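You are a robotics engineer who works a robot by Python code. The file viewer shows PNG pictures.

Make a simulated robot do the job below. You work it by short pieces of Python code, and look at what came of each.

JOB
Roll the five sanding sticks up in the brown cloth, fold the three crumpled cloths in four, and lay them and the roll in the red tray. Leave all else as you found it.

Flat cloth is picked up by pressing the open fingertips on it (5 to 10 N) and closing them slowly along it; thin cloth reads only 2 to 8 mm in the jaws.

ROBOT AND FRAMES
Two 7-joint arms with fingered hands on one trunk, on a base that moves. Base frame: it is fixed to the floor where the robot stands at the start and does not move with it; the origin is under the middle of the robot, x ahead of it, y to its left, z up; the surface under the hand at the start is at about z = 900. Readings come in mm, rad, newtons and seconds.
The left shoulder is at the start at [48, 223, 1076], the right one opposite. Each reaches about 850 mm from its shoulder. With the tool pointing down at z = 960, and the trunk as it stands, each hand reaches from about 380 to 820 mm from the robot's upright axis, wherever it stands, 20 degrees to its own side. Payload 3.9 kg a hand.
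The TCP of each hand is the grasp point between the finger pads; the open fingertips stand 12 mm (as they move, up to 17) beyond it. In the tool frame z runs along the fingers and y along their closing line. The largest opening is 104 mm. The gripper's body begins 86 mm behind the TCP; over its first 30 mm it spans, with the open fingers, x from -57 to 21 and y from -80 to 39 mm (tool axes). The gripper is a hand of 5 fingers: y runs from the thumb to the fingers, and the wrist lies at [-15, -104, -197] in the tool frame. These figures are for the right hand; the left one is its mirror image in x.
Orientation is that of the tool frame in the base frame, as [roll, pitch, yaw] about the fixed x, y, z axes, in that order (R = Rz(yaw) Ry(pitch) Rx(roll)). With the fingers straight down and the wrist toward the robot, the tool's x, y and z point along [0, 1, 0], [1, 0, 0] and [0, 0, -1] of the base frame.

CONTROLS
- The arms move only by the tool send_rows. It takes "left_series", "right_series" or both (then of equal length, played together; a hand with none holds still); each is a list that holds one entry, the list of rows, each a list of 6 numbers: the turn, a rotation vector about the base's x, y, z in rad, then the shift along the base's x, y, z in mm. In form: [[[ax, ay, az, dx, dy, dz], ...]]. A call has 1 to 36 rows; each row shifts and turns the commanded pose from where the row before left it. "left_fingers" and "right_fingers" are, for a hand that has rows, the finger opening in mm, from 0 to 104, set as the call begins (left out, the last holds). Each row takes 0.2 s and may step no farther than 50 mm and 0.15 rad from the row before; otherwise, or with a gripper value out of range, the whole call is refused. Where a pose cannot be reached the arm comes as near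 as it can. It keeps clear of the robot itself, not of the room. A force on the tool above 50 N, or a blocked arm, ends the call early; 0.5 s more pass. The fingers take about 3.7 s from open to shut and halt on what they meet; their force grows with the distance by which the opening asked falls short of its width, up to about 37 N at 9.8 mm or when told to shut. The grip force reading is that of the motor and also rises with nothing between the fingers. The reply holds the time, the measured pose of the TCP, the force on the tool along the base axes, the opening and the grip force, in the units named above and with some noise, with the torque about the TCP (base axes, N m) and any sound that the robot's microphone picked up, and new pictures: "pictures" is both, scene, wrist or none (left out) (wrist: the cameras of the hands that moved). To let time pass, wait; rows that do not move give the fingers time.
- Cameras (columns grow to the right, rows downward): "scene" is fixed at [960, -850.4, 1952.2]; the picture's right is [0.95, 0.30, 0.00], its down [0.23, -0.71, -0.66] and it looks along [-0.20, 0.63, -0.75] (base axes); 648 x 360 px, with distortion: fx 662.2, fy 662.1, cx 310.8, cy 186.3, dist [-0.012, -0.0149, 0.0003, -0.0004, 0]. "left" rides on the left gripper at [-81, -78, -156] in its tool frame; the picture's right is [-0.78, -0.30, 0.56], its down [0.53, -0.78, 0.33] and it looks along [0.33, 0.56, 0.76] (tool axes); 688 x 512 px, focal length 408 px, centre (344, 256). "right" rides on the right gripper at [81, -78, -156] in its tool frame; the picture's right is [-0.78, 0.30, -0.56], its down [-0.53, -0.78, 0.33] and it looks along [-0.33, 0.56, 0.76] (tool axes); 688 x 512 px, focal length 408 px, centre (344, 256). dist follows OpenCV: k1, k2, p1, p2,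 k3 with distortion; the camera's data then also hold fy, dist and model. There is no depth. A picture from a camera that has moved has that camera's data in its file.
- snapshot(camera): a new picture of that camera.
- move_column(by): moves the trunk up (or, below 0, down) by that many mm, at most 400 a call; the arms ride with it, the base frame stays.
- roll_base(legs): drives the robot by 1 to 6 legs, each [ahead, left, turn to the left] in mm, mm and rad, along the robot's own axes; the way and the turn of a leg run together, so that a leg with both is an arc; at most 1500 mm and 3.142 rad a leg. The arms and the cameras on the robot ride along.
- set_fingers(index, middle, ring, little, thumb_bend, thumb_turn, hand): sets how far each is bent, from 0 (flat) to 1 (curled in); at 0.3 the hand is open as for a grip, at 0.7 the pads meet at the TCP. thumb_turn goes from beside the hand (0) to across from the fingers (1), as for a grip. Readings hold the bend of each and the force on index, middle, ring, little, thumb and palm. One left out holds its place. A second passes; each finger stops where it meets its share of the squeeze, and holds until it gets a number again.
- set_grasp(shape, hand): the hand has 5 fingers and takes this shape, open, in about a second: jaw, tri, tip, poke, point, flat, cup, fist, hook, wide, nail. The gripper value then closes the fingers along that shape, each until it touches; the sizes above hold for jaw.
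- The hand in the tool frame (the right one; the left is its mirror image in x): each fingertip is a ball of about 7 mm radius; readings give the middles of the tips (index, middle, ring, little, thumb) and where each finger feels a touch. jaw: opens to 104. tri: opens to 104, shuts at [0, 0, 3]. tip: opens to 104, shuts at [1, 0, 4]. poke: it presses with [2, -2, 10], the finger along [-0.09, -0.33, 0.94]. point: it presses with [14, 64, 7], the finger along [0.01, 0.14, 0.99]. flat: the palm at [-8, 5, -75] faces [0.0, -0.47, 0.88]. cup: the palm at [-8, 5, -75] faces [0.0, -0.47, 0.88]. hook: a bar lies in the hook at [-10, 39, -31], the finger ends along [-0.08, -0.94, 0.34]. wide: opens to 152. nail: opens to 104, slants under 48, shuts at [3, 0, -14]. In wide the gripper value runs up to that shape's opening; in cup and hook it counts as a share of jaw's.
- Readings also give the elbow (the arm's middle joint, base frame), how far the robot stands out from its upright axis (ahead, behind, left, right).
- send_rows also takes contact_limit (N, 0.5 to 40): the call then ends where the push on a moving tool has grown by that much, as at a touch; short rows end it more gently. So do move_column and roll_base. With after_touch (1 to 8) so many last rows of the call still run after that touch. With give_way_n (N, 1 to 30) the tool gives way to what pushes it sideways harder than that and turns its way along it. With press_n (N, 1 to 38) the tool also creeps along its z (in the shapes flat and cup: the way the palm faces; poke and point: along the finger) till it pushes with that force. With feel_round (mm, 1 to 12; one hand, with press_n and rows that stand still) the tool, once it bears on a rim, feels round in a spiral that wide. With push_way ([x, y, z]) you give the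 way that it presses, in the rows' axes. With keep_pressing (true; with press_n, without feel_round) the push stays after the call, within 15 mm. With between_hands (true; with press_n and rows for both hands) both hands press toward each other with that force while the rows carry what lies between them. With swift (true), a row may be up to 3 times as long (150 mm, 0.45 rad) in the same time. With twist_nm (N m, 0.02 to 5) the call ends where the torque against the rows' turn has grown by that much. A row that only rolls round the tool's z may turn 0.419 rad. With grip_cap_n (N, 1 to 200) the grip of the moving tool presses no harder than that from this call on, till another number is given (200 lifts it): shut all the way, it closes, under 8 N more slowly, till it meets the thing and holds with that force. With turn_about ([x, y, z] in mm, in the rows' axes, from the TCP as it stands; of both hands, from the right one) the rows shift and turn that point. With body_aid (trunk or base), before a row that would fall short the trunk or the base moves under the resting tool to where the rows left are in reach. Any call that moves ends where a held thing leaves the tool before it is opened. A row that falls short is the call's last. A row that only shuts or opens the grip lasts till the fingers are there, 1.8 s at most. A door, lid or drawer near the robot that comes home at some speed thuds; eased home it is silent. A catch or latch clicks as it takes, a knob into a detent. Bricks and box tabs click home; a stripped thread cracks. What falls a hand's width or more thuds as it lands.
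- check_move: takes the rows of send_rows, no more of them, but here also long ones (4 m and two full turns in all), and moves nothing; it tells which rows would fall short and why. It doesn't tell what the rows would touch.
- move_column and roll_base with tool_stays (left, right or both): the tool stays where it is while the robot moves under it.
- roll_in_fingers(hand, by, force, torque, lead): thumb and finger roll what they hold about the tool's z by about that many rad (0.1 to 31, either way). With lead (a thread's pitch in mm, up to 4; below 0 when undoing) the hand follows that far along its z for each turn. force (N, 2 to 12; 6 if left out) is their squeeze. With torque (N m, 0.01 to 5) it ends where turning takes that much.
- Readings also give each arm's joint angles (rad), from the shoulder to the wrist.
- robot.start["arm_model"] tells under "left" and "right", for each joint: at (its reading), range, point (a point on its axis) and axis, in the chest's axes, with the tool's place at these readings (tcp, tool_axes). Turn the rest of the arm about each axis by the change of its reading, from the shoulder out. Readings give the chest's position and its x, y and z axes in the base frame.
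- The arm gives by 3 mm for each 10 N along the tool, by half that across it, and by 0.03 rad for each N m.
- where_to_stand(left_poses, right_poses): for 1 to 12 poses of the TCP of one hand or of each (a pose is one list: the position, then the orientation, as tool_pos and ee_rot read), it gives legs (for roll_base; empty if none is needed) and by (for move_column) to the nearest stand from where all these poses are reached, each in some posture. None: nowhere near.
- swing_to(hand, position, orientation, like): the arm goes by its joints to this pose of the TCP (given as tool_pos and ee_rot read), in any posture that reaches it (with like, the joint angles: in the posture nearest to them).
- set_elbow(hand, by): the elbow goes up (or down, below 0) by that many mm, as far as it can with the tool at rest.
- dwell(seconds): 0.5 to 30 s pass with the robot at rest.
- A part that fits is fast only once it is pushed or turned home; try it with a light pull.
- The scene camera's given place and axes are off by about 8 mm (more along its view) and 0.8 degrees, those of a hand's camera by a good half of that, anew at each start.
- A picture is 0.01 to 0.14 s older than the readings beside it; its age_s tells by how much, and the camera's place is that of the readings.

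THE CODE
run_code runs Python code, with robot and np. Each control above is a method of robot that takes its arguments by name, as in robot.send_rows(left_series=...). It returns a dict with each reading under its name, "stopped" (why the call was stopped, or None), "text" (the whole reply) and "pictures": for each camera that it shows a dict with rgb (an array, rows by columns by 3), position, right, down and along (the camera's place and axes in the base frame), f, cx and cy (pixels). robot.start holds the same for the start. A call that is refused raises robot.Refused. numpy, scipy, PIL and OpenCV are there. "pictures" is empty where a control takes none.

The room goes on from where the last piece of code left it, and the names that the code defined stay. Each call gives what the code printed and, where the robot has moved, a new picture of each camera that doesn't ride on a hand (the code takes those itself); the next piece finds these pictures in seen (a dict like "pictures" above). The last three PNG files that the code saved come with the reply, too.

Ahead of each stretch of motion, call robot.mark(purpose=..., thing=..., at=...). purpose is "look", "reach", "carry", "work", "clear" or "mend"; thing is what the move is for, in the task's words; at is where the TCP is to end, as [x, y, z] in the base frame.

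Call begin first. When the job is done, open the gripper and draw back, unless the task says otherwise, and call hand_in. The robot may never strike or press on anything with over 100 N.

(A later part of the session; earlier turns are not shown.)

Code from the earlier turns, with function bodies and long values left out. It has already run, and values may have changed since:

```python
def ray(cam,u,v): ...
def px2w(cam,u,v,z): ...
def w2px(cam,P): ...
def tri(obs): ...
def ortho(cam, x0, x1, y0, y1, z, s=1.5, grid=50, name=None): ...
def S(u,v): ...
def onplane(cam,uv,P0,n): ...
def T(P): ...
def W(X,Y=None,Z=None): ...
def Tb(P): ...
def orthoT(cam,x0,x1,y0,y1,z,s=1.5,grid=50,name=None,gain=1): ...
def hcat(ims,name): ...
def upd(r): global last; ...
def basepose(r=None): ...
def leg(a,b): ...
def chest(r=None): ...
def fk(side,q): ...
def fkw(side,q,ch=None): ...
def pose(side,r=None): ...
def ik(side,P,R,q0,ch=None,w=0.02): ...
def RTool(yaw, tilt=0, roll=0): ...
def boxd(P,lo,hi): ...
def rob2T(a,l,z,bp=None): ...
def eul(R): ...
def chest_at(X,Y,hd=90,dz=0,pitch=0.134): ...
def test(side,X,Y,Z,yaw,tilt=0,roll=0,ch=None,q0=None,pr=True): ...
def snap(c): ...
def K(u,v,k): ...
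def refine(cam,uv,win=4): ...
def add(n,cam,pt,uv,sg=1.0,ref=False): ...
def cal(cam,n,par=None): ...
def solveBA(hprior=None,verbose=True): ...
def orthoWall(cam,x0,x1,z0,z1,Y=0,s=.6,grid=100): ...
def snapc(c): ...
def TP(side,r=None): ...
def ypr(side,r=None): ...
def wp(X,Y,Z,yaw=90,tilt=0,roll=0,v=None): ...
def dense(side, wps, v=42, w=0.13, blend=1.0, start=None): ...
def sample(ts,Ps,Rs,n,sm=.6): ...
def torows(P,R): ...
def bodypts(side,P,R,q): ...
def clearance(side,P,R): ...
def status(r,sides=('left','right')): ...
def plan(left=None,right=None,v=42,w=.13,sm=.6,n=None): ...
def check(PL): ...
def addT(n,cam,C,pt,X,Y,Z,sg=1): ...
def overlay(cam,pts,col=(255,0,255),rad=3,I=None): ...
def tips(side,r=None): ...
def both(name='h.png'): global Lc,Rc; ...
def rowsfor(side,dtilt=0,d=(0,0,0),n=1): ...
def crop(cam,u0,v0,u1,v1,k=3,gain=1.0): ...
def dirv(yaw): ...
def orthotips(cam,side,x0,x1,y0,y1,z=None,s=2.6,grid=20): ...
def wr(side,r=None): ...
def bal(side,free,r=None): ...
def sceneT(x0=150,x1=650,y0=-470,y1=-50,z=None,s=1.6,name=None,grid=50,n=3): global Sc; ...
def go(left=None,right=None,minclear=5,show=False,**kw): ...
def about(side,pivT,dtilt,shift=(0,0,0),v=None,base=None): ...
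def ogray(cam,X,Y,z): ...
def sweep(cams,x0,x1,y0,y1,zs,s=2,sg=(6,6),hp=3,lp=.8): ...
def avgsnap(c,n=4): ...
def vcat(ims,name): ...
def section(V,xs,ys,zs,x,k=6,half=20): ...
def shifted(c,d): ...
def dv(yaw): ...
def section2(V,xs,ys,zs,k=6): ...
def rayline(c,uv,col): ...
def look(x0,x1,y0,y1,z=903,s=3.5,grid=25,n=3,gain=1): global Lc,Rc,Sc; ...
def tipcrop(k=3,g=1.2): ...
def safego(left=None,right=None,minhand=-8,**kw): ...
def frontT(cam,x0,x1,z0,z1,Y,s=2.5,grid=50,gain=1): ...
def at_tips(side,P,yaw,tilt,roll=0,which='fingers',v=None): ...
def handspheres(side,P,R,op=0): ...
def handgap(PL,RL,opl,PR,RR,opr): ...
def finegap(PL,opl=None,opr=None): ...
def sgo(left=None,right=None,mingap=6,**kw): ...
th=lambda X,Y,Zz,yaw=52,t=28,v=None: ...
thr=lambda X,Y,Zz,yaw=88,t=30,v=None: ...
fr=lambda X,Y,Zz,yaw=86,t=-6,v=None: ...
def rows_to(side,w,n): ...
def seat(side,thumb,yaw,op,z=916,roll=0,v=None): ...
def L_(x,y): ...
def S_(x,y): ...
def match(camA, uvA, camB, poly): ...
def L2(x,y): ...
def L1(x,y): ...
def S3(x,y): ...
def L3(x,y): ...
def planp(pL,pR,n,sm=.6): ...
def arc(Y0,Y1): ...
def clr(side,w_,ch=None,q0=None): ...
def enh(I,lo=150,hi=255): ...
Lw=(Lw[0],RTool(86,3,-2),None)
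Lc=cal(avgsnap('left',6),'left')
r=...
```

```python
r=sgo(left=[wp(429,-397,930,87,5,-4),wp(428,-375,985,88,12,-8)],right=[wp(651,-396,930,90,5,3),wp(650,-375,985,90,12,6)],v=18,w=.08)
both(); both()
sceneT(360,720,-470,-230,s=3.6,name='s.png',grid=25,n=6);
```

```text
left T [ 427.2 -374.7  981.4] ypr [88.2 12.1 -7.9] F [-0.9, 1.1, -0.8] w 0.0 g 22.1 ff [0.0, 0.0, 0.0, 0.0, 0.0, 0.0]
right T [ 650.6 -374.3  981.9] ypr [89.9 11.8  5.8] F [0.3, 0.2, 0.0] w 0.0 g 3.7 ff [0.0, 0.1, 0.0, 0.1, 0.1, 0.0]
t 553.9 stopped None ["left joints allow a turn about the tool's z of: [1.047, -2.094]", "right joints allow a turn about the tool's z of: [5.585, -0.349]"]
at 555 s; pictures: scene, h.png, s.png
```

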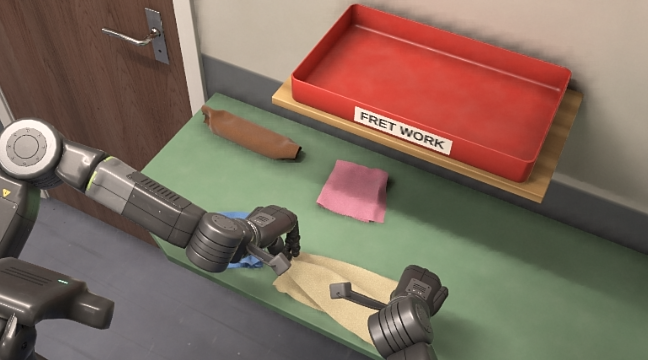

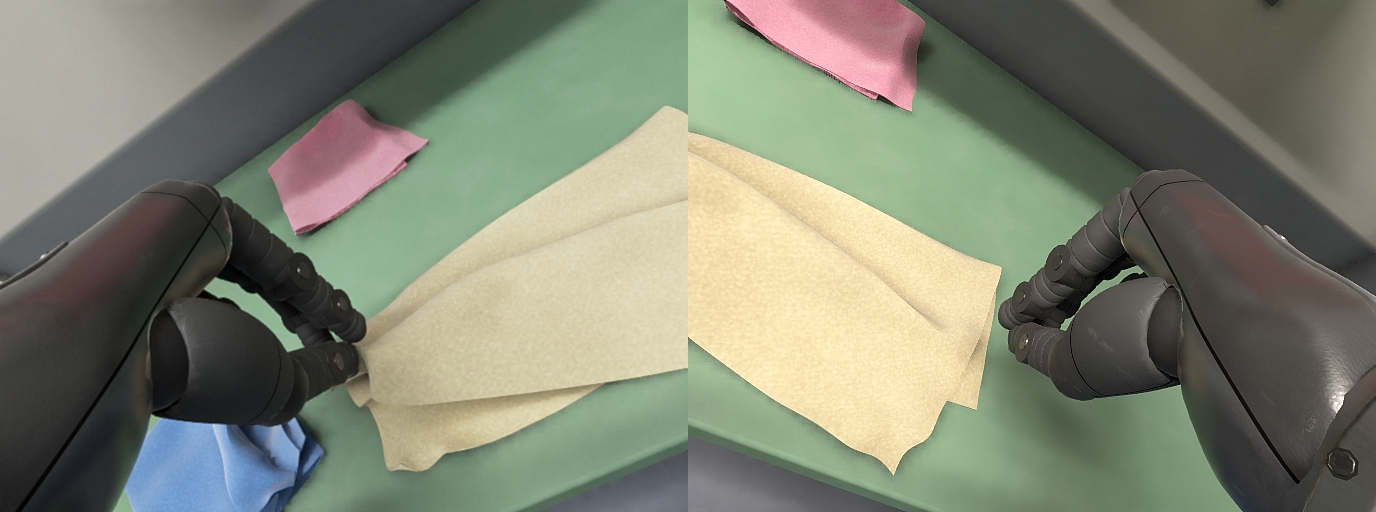

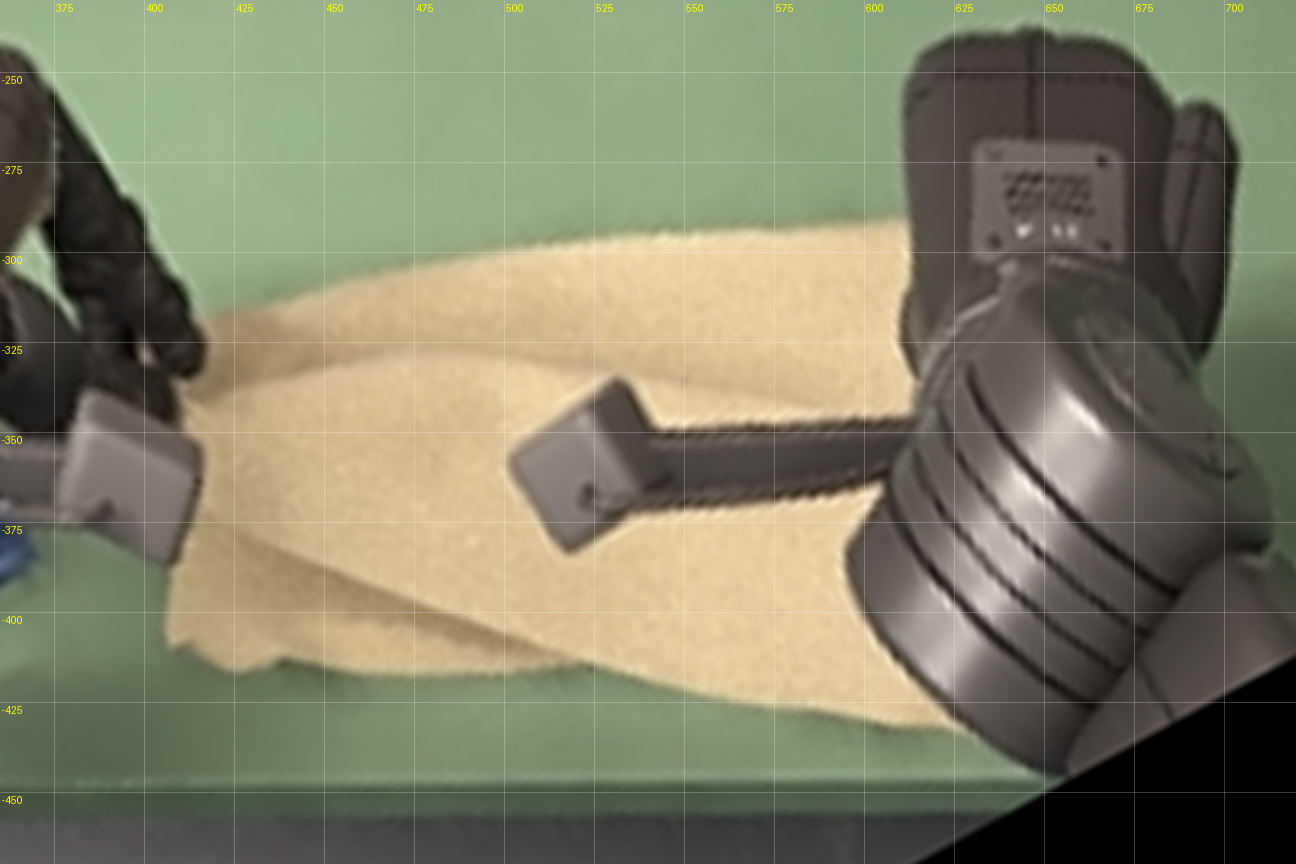

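```python
Rc=cal(avgsnap('right',8),'right'); Lc=cal(avgsnap('left',4),'left')
hcat([orthoT(Rc,560,700,-460,-280,905,s=6,grid=10),crop(Rc,100,230,330,490,4,0.7)],'o.png')
```

```text
at 555 s; pictures: o.png
```

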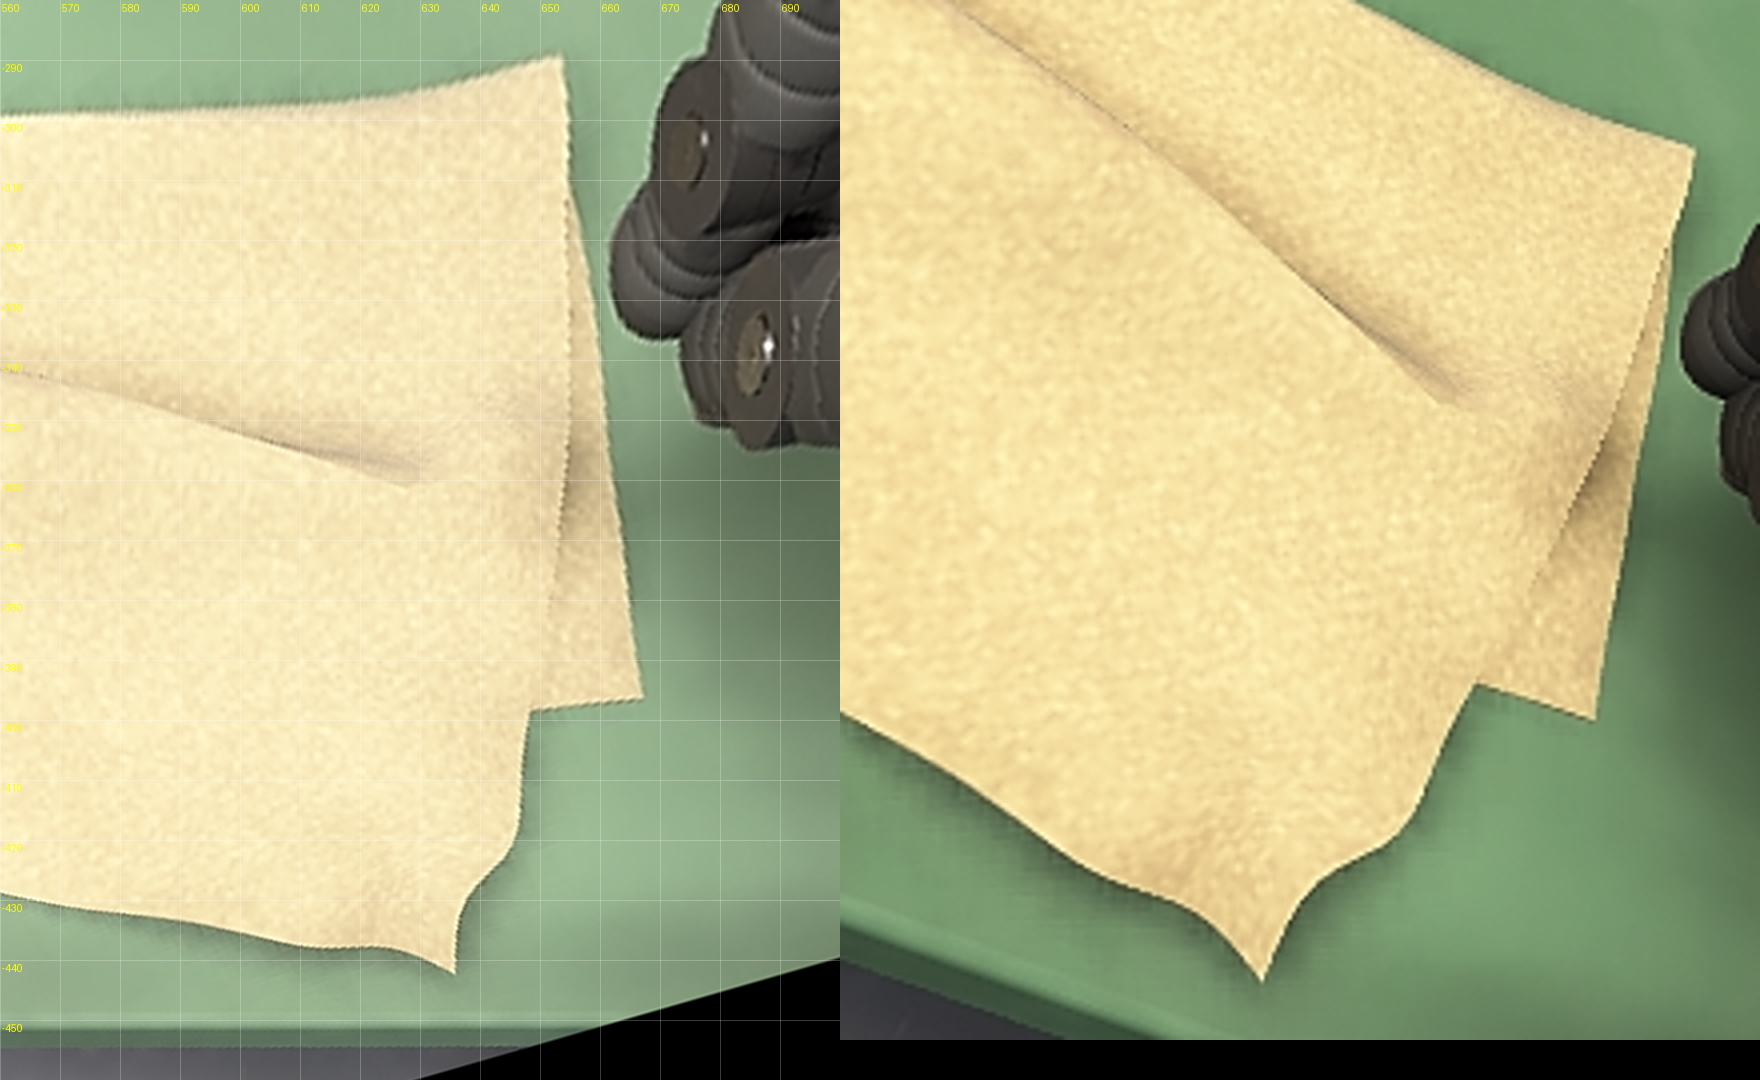

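```python
Rw=seat('right',(625,-430),94,29,z=916); Rw=(Rw[0],RTool(94,1.5,3),None)
pR=[wp(626,-406,945,94,3,4),Rw]
go(right=pR,dry=True)
robot.mark(purpose='mend',thing='yellow cloth',at=Rw[0].tolist())
r=sgo(right=pR,rf=29,v=12,quiet=True)
r=upd(robot.send_rows(right_series=[[[0.]*6]*4],press_n=7,push_way=[0,0,-1])); status(r,['right'])
print(Tb(tips('right')).round(1)[[0,1,4]])
Rc=cal(avgsnap('right',2),'right'); Rc=cal(avgsnap('right',4),'right')
hcat([orthoT(Rc,560,700,-460,-320,904,s=6,grid=10),crop(Rc,220,230,430,440,4,0.9)],'o.png')
```

```text
right rows 5 near {'wallbox': (30, 'elbow', 1)} ikerr 0.0 q [ 2.02  1.26 -1.83  2.13 -1.95  1.07 -2.21]
hands apart (24, 'cam', 'cam', 2)
every row is in reach
right fingertips at the last pose, as now bent (base frame): [[899.0, -268.0, 913.0], [917.0, -268.0, 911.0], [935.0, -280.0, 972.0], [946.0, -283.0, 977.0], [908.0, -275.0, 914.0]]
right T [ 623.  -408.2  912.6] ypr [94.1  1.8  3.4] F [0.4, -0.8, 8.2] w 29.5 g 0.0 ff [0.0, 0.0, 0.0, 0.0, 4.9, 0.1]
t 558.6 stopped None ["right joints allow a turn about the tool's z of: [5.585, -0.349]"]
[[ 614.  -387.2  909.5]
 [ 630.3 -386.8  909. ]
 [ 624.2 -431.4  909.4]]
at 559 s; pictures: scene, o.png
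```

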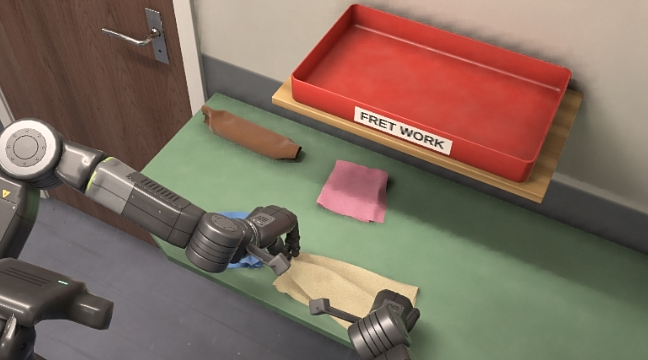

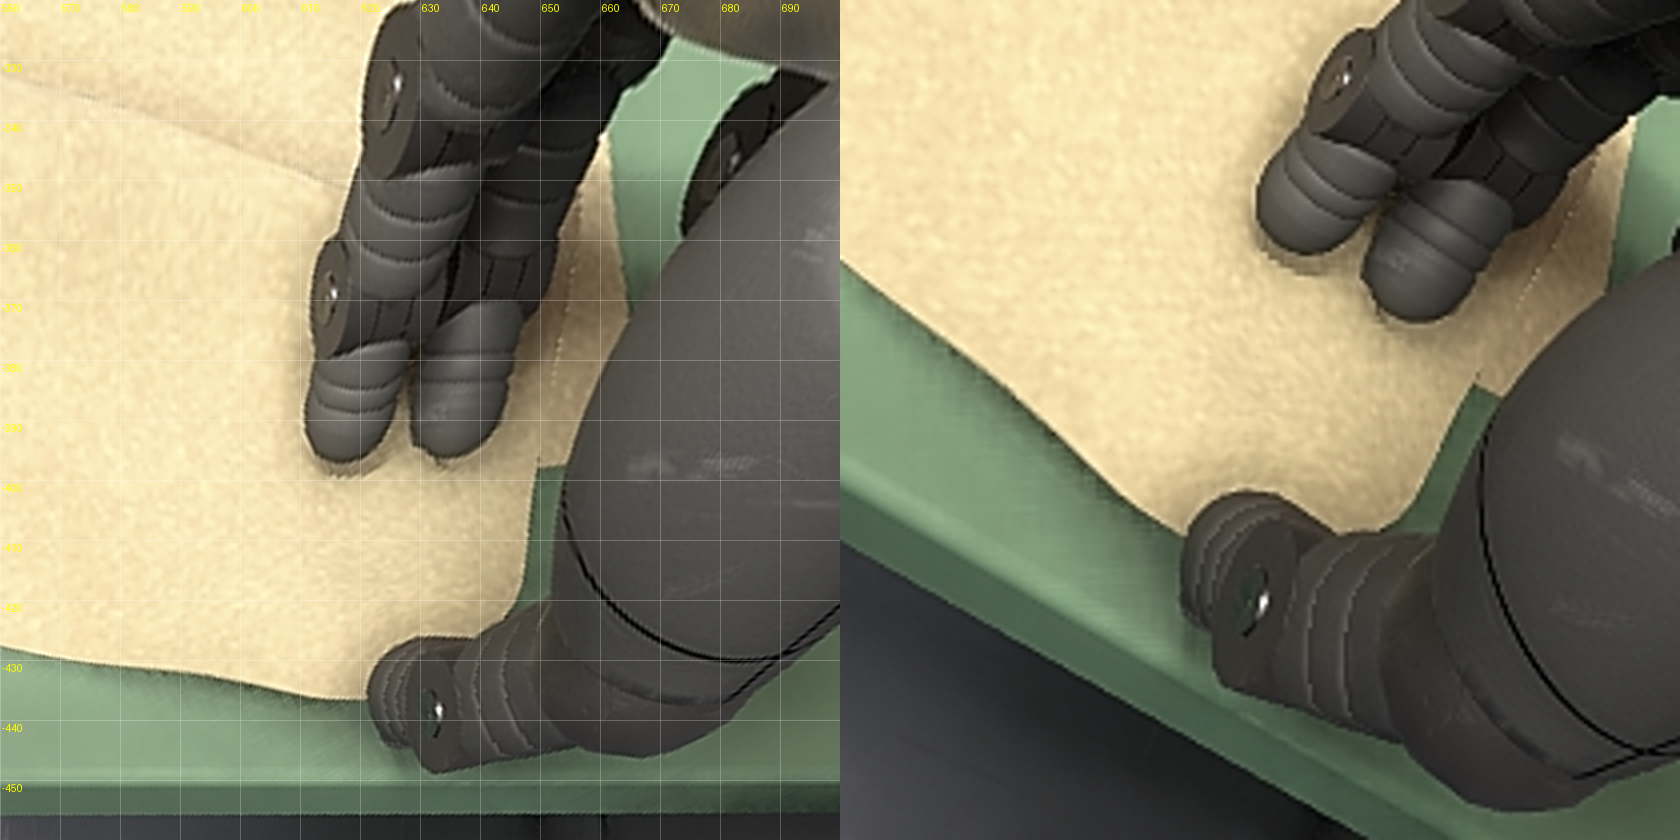

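```python
r=upd(robot.send_rows(right_series=[rowsfor('right',0,-11*dv(94),6)+[[0.]*6]*3],right_fingers=0,press_n=7,push_way=[0,0,-1],grip_cap_n=22)); status(r,['right'])
Rc=cal(avgsnap('right',2),'right'); Rc=cal(avgsnap('right',4),'right')
hcat([orthoT(Rc,560,700,-460,-320,904,s=6,grid=10),crop(Rc,220,230,430,440,4,0.9)],'o.png')
```

```text
right T [ 623.4 -418.7  913.1] ypr [94.1  1.7  3.3] F [-0.9, 0.4, 5.6] w 0.0 g 22.0 ff [0.0, 0.0, 0.0, 0.0, 0.4, 0.0]
t 560.9 stopped None ["right joints allow a turn about the tool's z of: [5.585, -0.349]"]
at 561 s; pictures: scene, o.png
```

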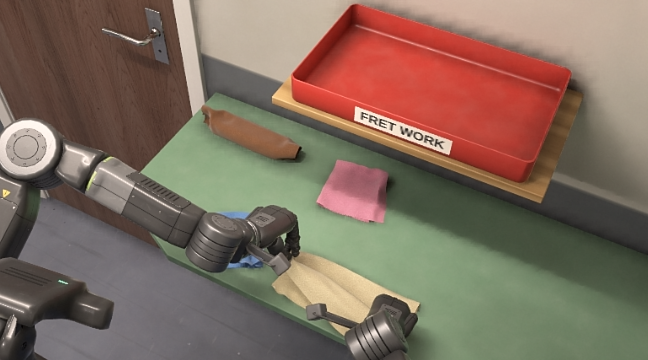

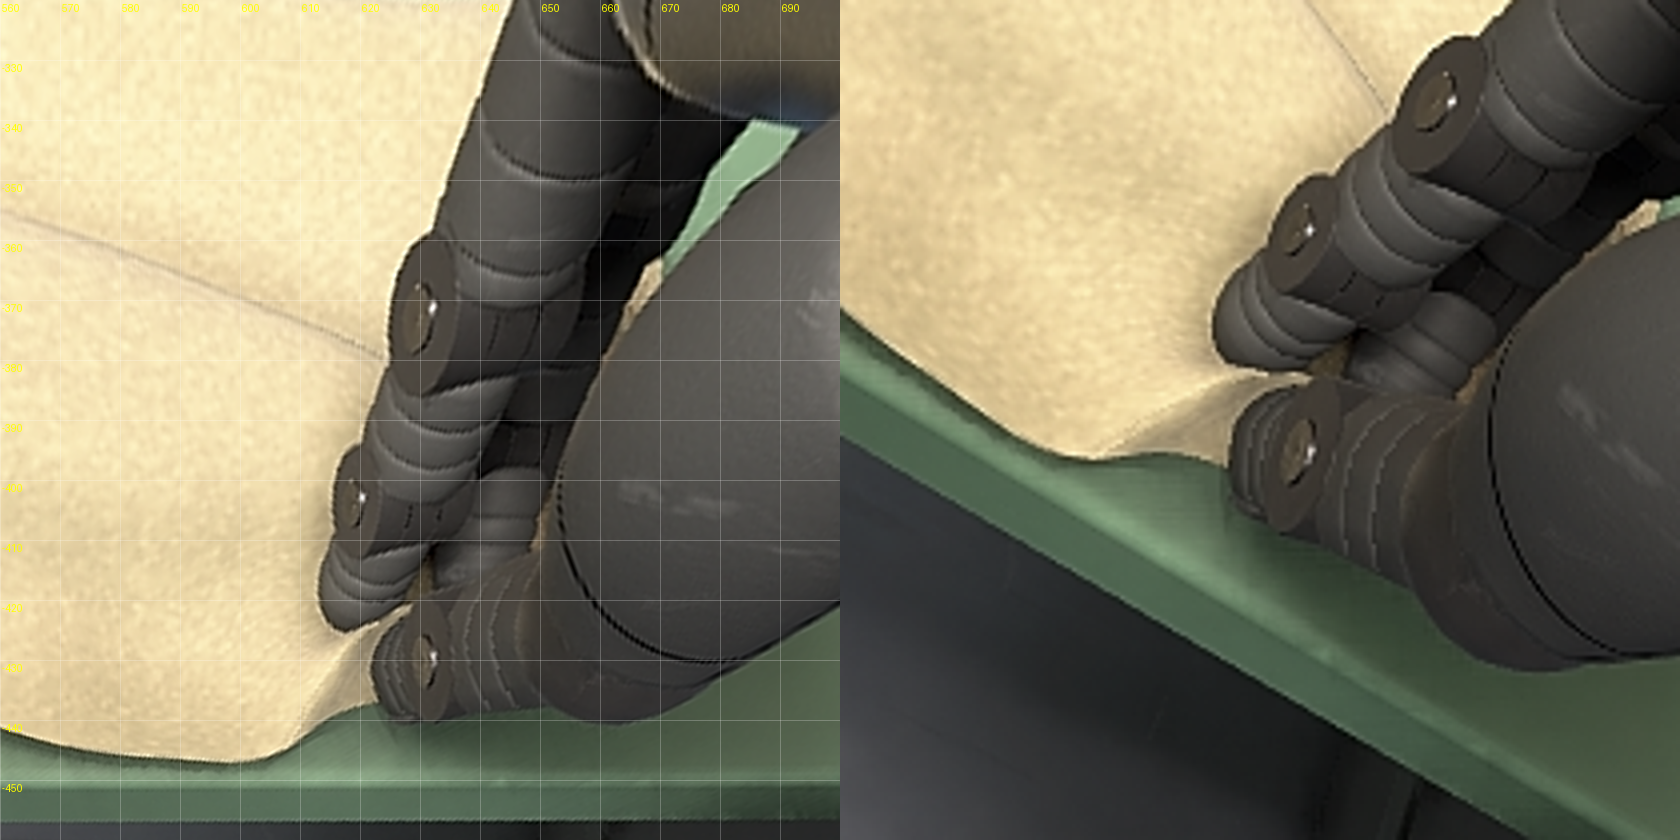

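```python
r=sgo(left=[wp(424,-385,1010,88,14,-8)],right=[wp(626,-415,935,93,4,4),wp(642,-385,1010,90,14,6)],v=18,w=.08)
both(); both()
sceneT(360,720,-470,-230,s=3.6,name='s.png',grid=25,n=6);
```

```text
left T [ 423.7 -384.9 1009.6] ypr [87.7 13.6 -8. ] F [-0.7, 0.7, -1.2] w 0.0 g 21.6 ff [0.0, 0.1, 0.1, 0.1, 0.0, 0.1]
right T [ 643.1 -385.1 1006.7] ypr [90.2 13.5  6. ] F [0.1, 0.2, 0.0] w 0.0 g 21.7 ff [0.0, 0.1, 0.1, 0.1, 0.0, 0.1]
t 562.9 stopped None ["left joints allow a turn about the tool's z of: [1.047, -5.411]", "right joints allow a turn about the tool's z of: [5.585, -0.349]"]
at 563 s; pictures: scene, h.png, s.png
```

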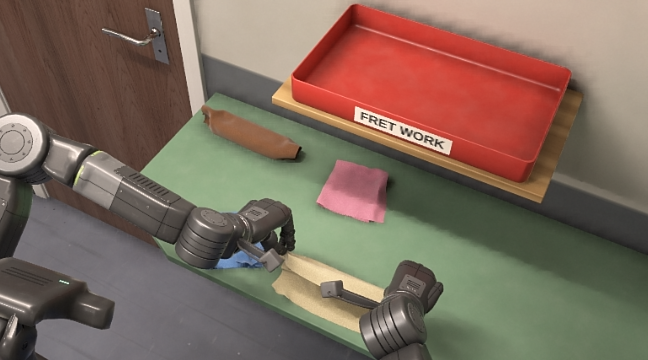

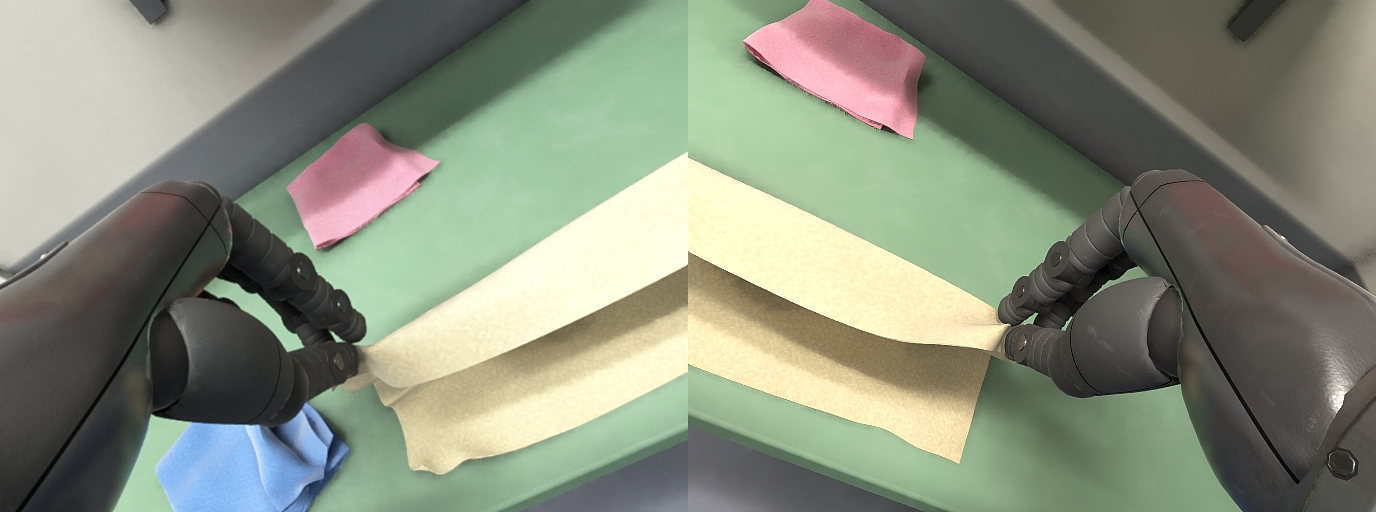

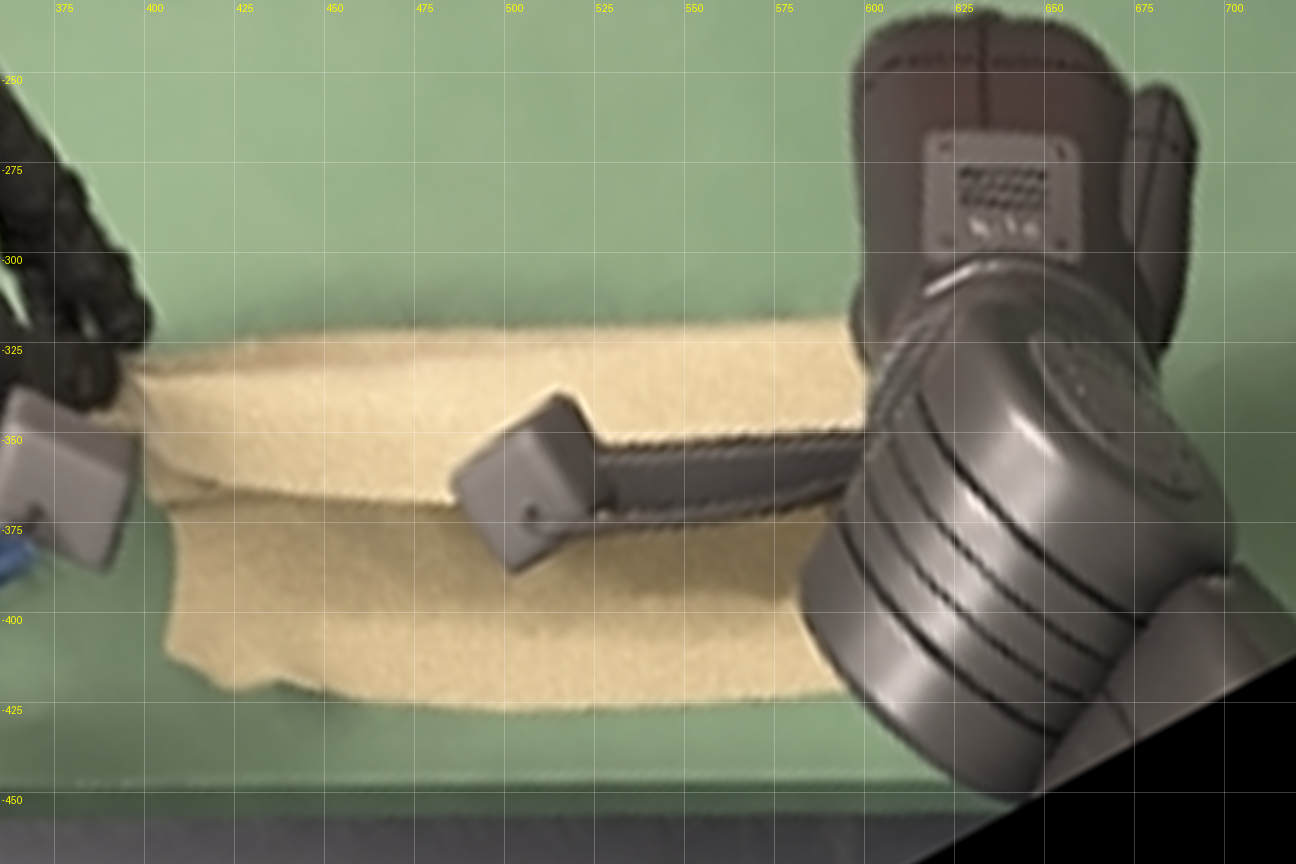

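```python
seq=[(422,-392,1090,20),(412,-440,1175,24),(392,-505,1180,21)]
pL=[wp(X,Y,Z_,88,t,-9) for X,Y,Z_,t in seq]; pR=[wp(X+222,Y,Z_,89,t,6) for X,Y,Z_,t in seq]
go(left=pL,right=pR,dry=True)
robot.mark(purpose='work',thing='yellow cloth',at=W(392,-505,1180).tolist())
r=sgo(left=pL,right=pR,v=26,w=.10)
both(); both()
Sc=snapc('scene'); crop(Sc,200,170,460,360,5,1.15).save('c.png')
```

```text
left rows 9 near {} ikerr 0.0 q [ 2.61  0.31 -1.52  2.01 -1.68  1.47 -1.37]
right rows 9 near {'wallbox': (28, 'elbow', 1)} ikerr 0.0 q [ 2.54  1.31 -1.42  2.24 -1.58  1.52 -2.15]
hands apart (39, 'cam', 'cam', 0)
every row is in reach
left fingertips at the last pose, as now bent (base frame): [[673.0, -320.0, 1179.0], [656.0, -315.0, 1177.0], [624.0, -338.0, 1236.0], [611.0, -338.0, 1238.0], [662.0, -328.0, 1174.0]]
right fingertips at the last pose, as now bent (base frame): [[872.0, -358.0, 1178.0], [892.0, -358.0, 1178.0], [906.0, -395.0, 1238.0], [917.0, -401.0, 1240.0], [880.0, -370.0, 1173.0]]
left T [ 392.5 -505.7 1180.9] ypr [87.9 21.5 -8.9] F [-0.7, 0.9, -0.9] w 0.0 g 22.5 ff [0.0, 0.2, 0.0, 0.0, 0.1, 0.1]
right T [ 614.2 -506.4 1180.4] ypr [88.6 21.2  6. ] F [-0.1, 0.1, -0.1] w 0.0 g 21.9 ff [0.0, 0.0, 0.0, 0.0, 0.0, 0.1]
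t 566.0 stopped None ["left joints allow a turn about the tool's z of: [1.222, -4.887]", "right joints allow a turn about the tool's z of: [5.411, -0.524]"]
at 568 s; pictures: scene, h.png, c.png
```

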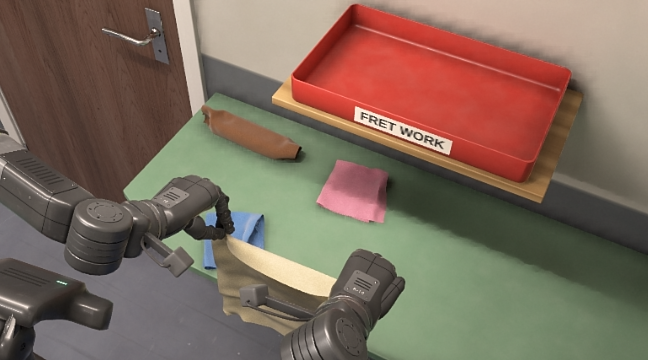

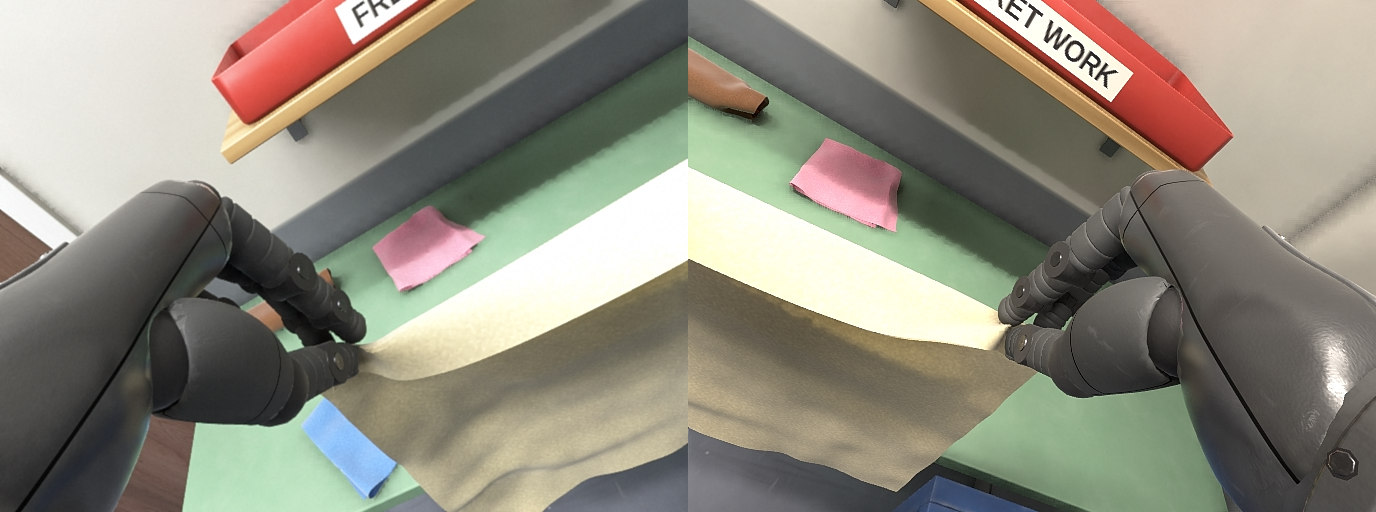

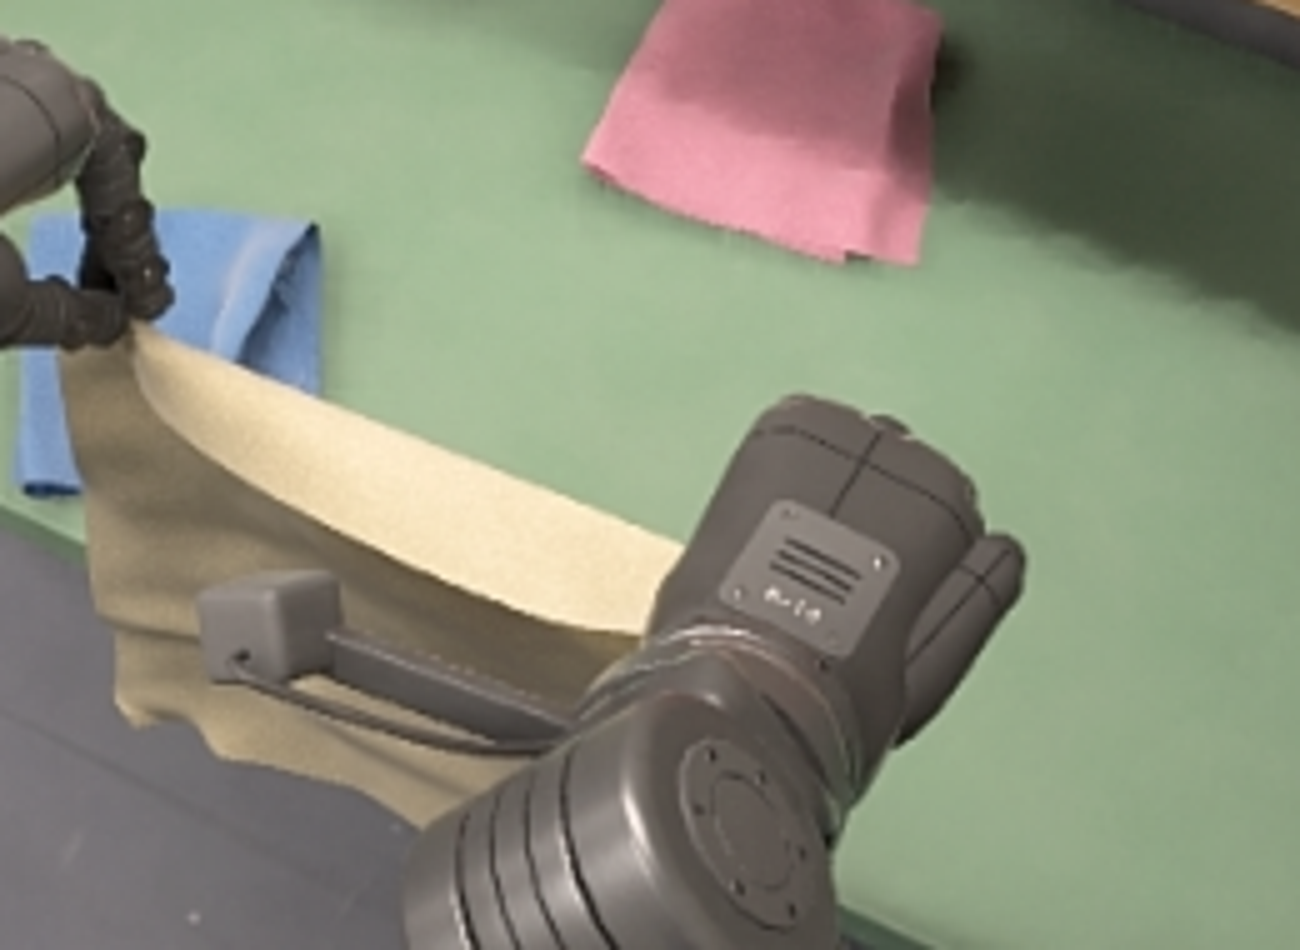

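```python
seq=[(385,-512,1080,9),(395,-497,990,0),(412,-468,945,0),(418,-420,934,4),(418,-226,934,10)]
pL=[wp(X,Y,Z_,88,t,-9) for X,Y,Z_,t in seq]; pR=[wp(X+222,Y,Z_,89,t,6) for X,Y,Z_,t in seq]
r=sgo(left=pL,right=pR,v=24,w=.10)
both(); both()
sceneT(330,730,-520,-170,s=3,name='s.png',grid=25);
```

```text
left T [ 417.6 -225.7  933.5] ypr [88.3  9.6 -9.2] F [-0.3, 0.6, -0.8] w 0.0 g 22.2 ff [0.0, 0.0, 0.1, 0.0, 0.0, 0.1]
right T [ 639.1 -225.2  933.6] ypr [89.2  9.9  6.1] F [-0.2, 0.0, 0.0] w 0.0 g 21.0 ff [0.1, 0.0, 0.0, 0.0, 0.0, 0.1]
t 572.9 stopped None ["left joints allow a turn about the tool's z of: [0.698, -1.047]", "right joints allow a turn about the tool's z of: [2.094, -0.175]"]
at 573 s; pictures: scene, h.png, s.png
```

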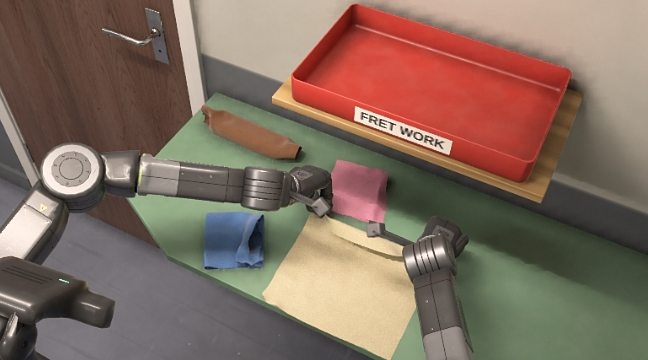

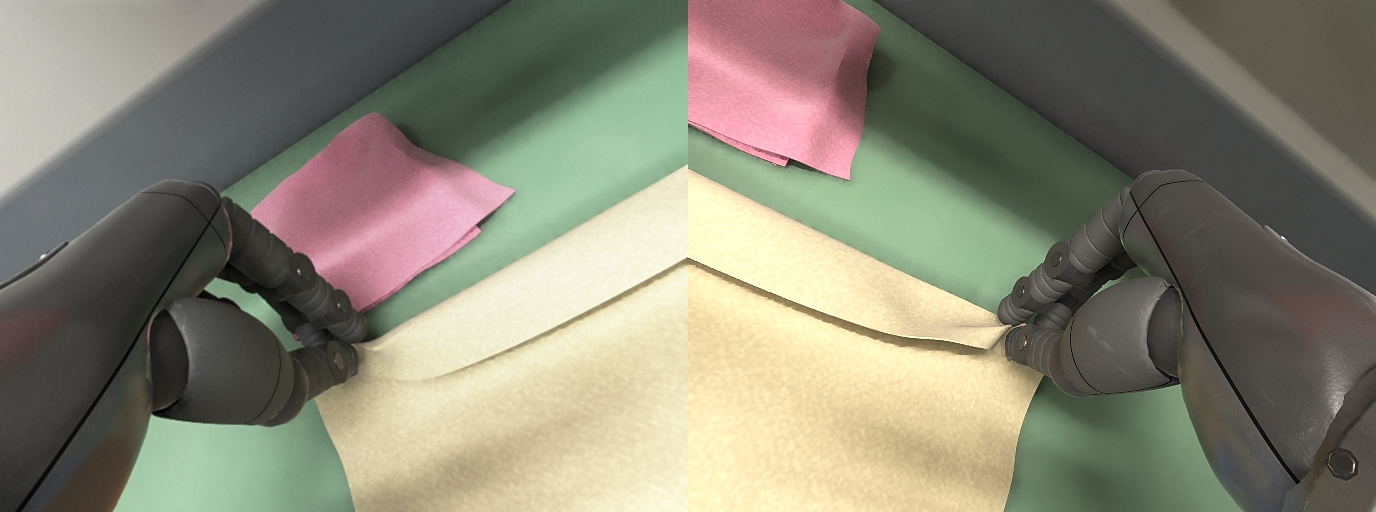

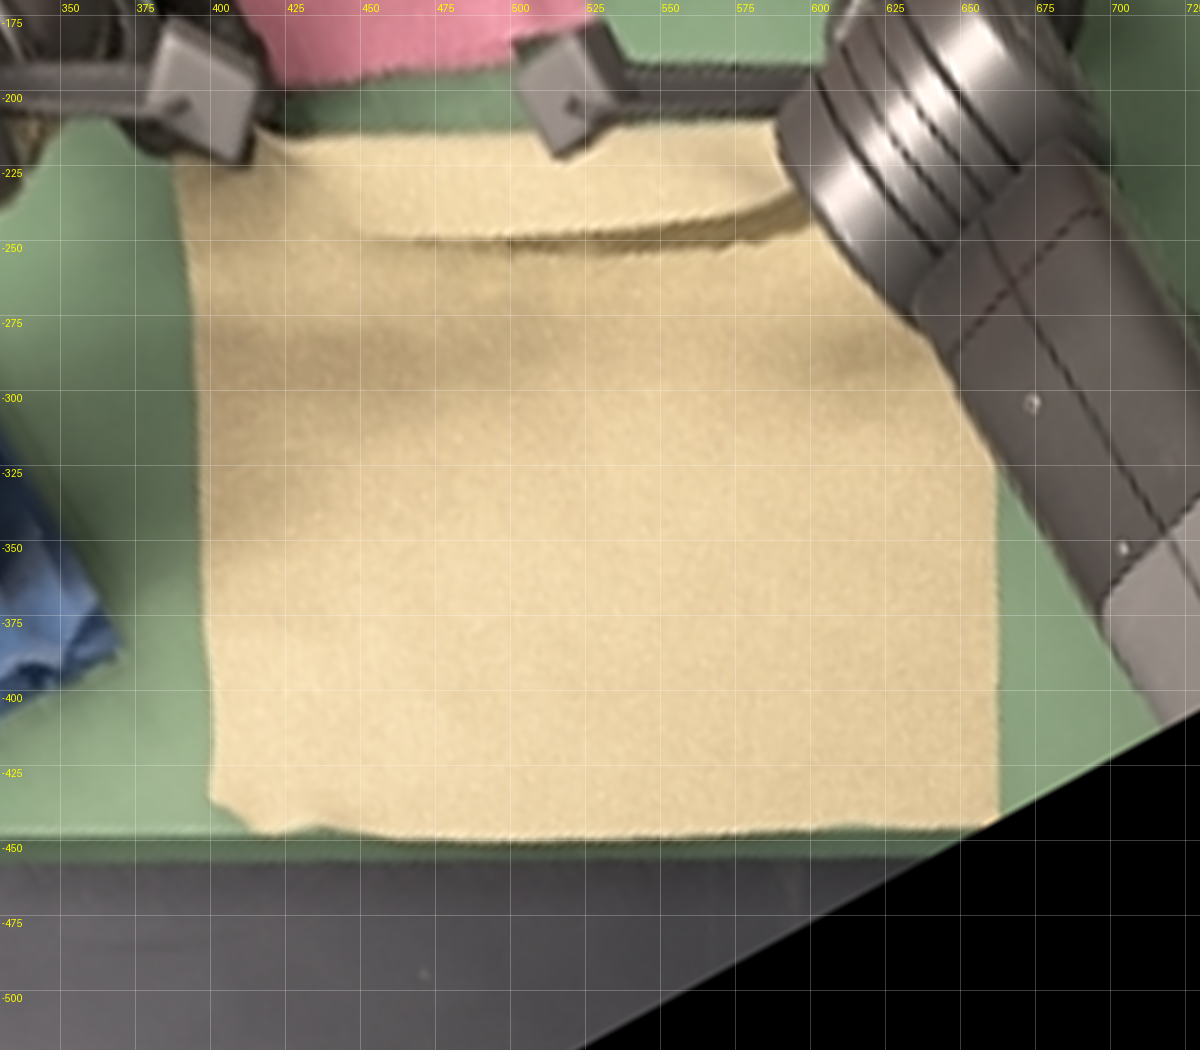

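```python
seq=[(-216,935,10),(-226,952,8),(-258,978,4),(-310,987,-1),(-347,951,-5),(-378,920,-7)]
pL=[wp(418,Y,Z_,88,t,-8) for Y,Z_,t in seq]; pR=[wp(641,Y,Z_,89,t,6) for Y,Z_,t in seq]
r=sgo(left=pL,right=pR,v=18,w=.10)
look(380,700,-470,-270,z=905,s=3.4)
sceneT(330,730,-520,-250,s=3,name='s.png',grid=25);
```

```text
left T [ 418.2 -377.8  919.8] ypr [88.  -6.9 -7.6] F [0.5, 0.6, -0.3] w 0.0 g 22.4 ff [0.1, 0.0, 0.0, 0.0, 0.0, 0.1]
right T [ 641.4 -377.9  919.6] ypr [89.2 -6.8  5.8] F [-0.8, 0.0, 0.1] w 0.0 g 22.1 ff [0.0, 0.0, 0.0, 0.0, 0.0, 0.0]
t 576.2 stopped None ["left joints allow a turn about the tool's z of: [0.873, -1.571]", "right joints allow a turn about the tool's z of: [2.793, -0.349]"]
at 576 s; pictures: scene, h.png, o.png, s.png
```

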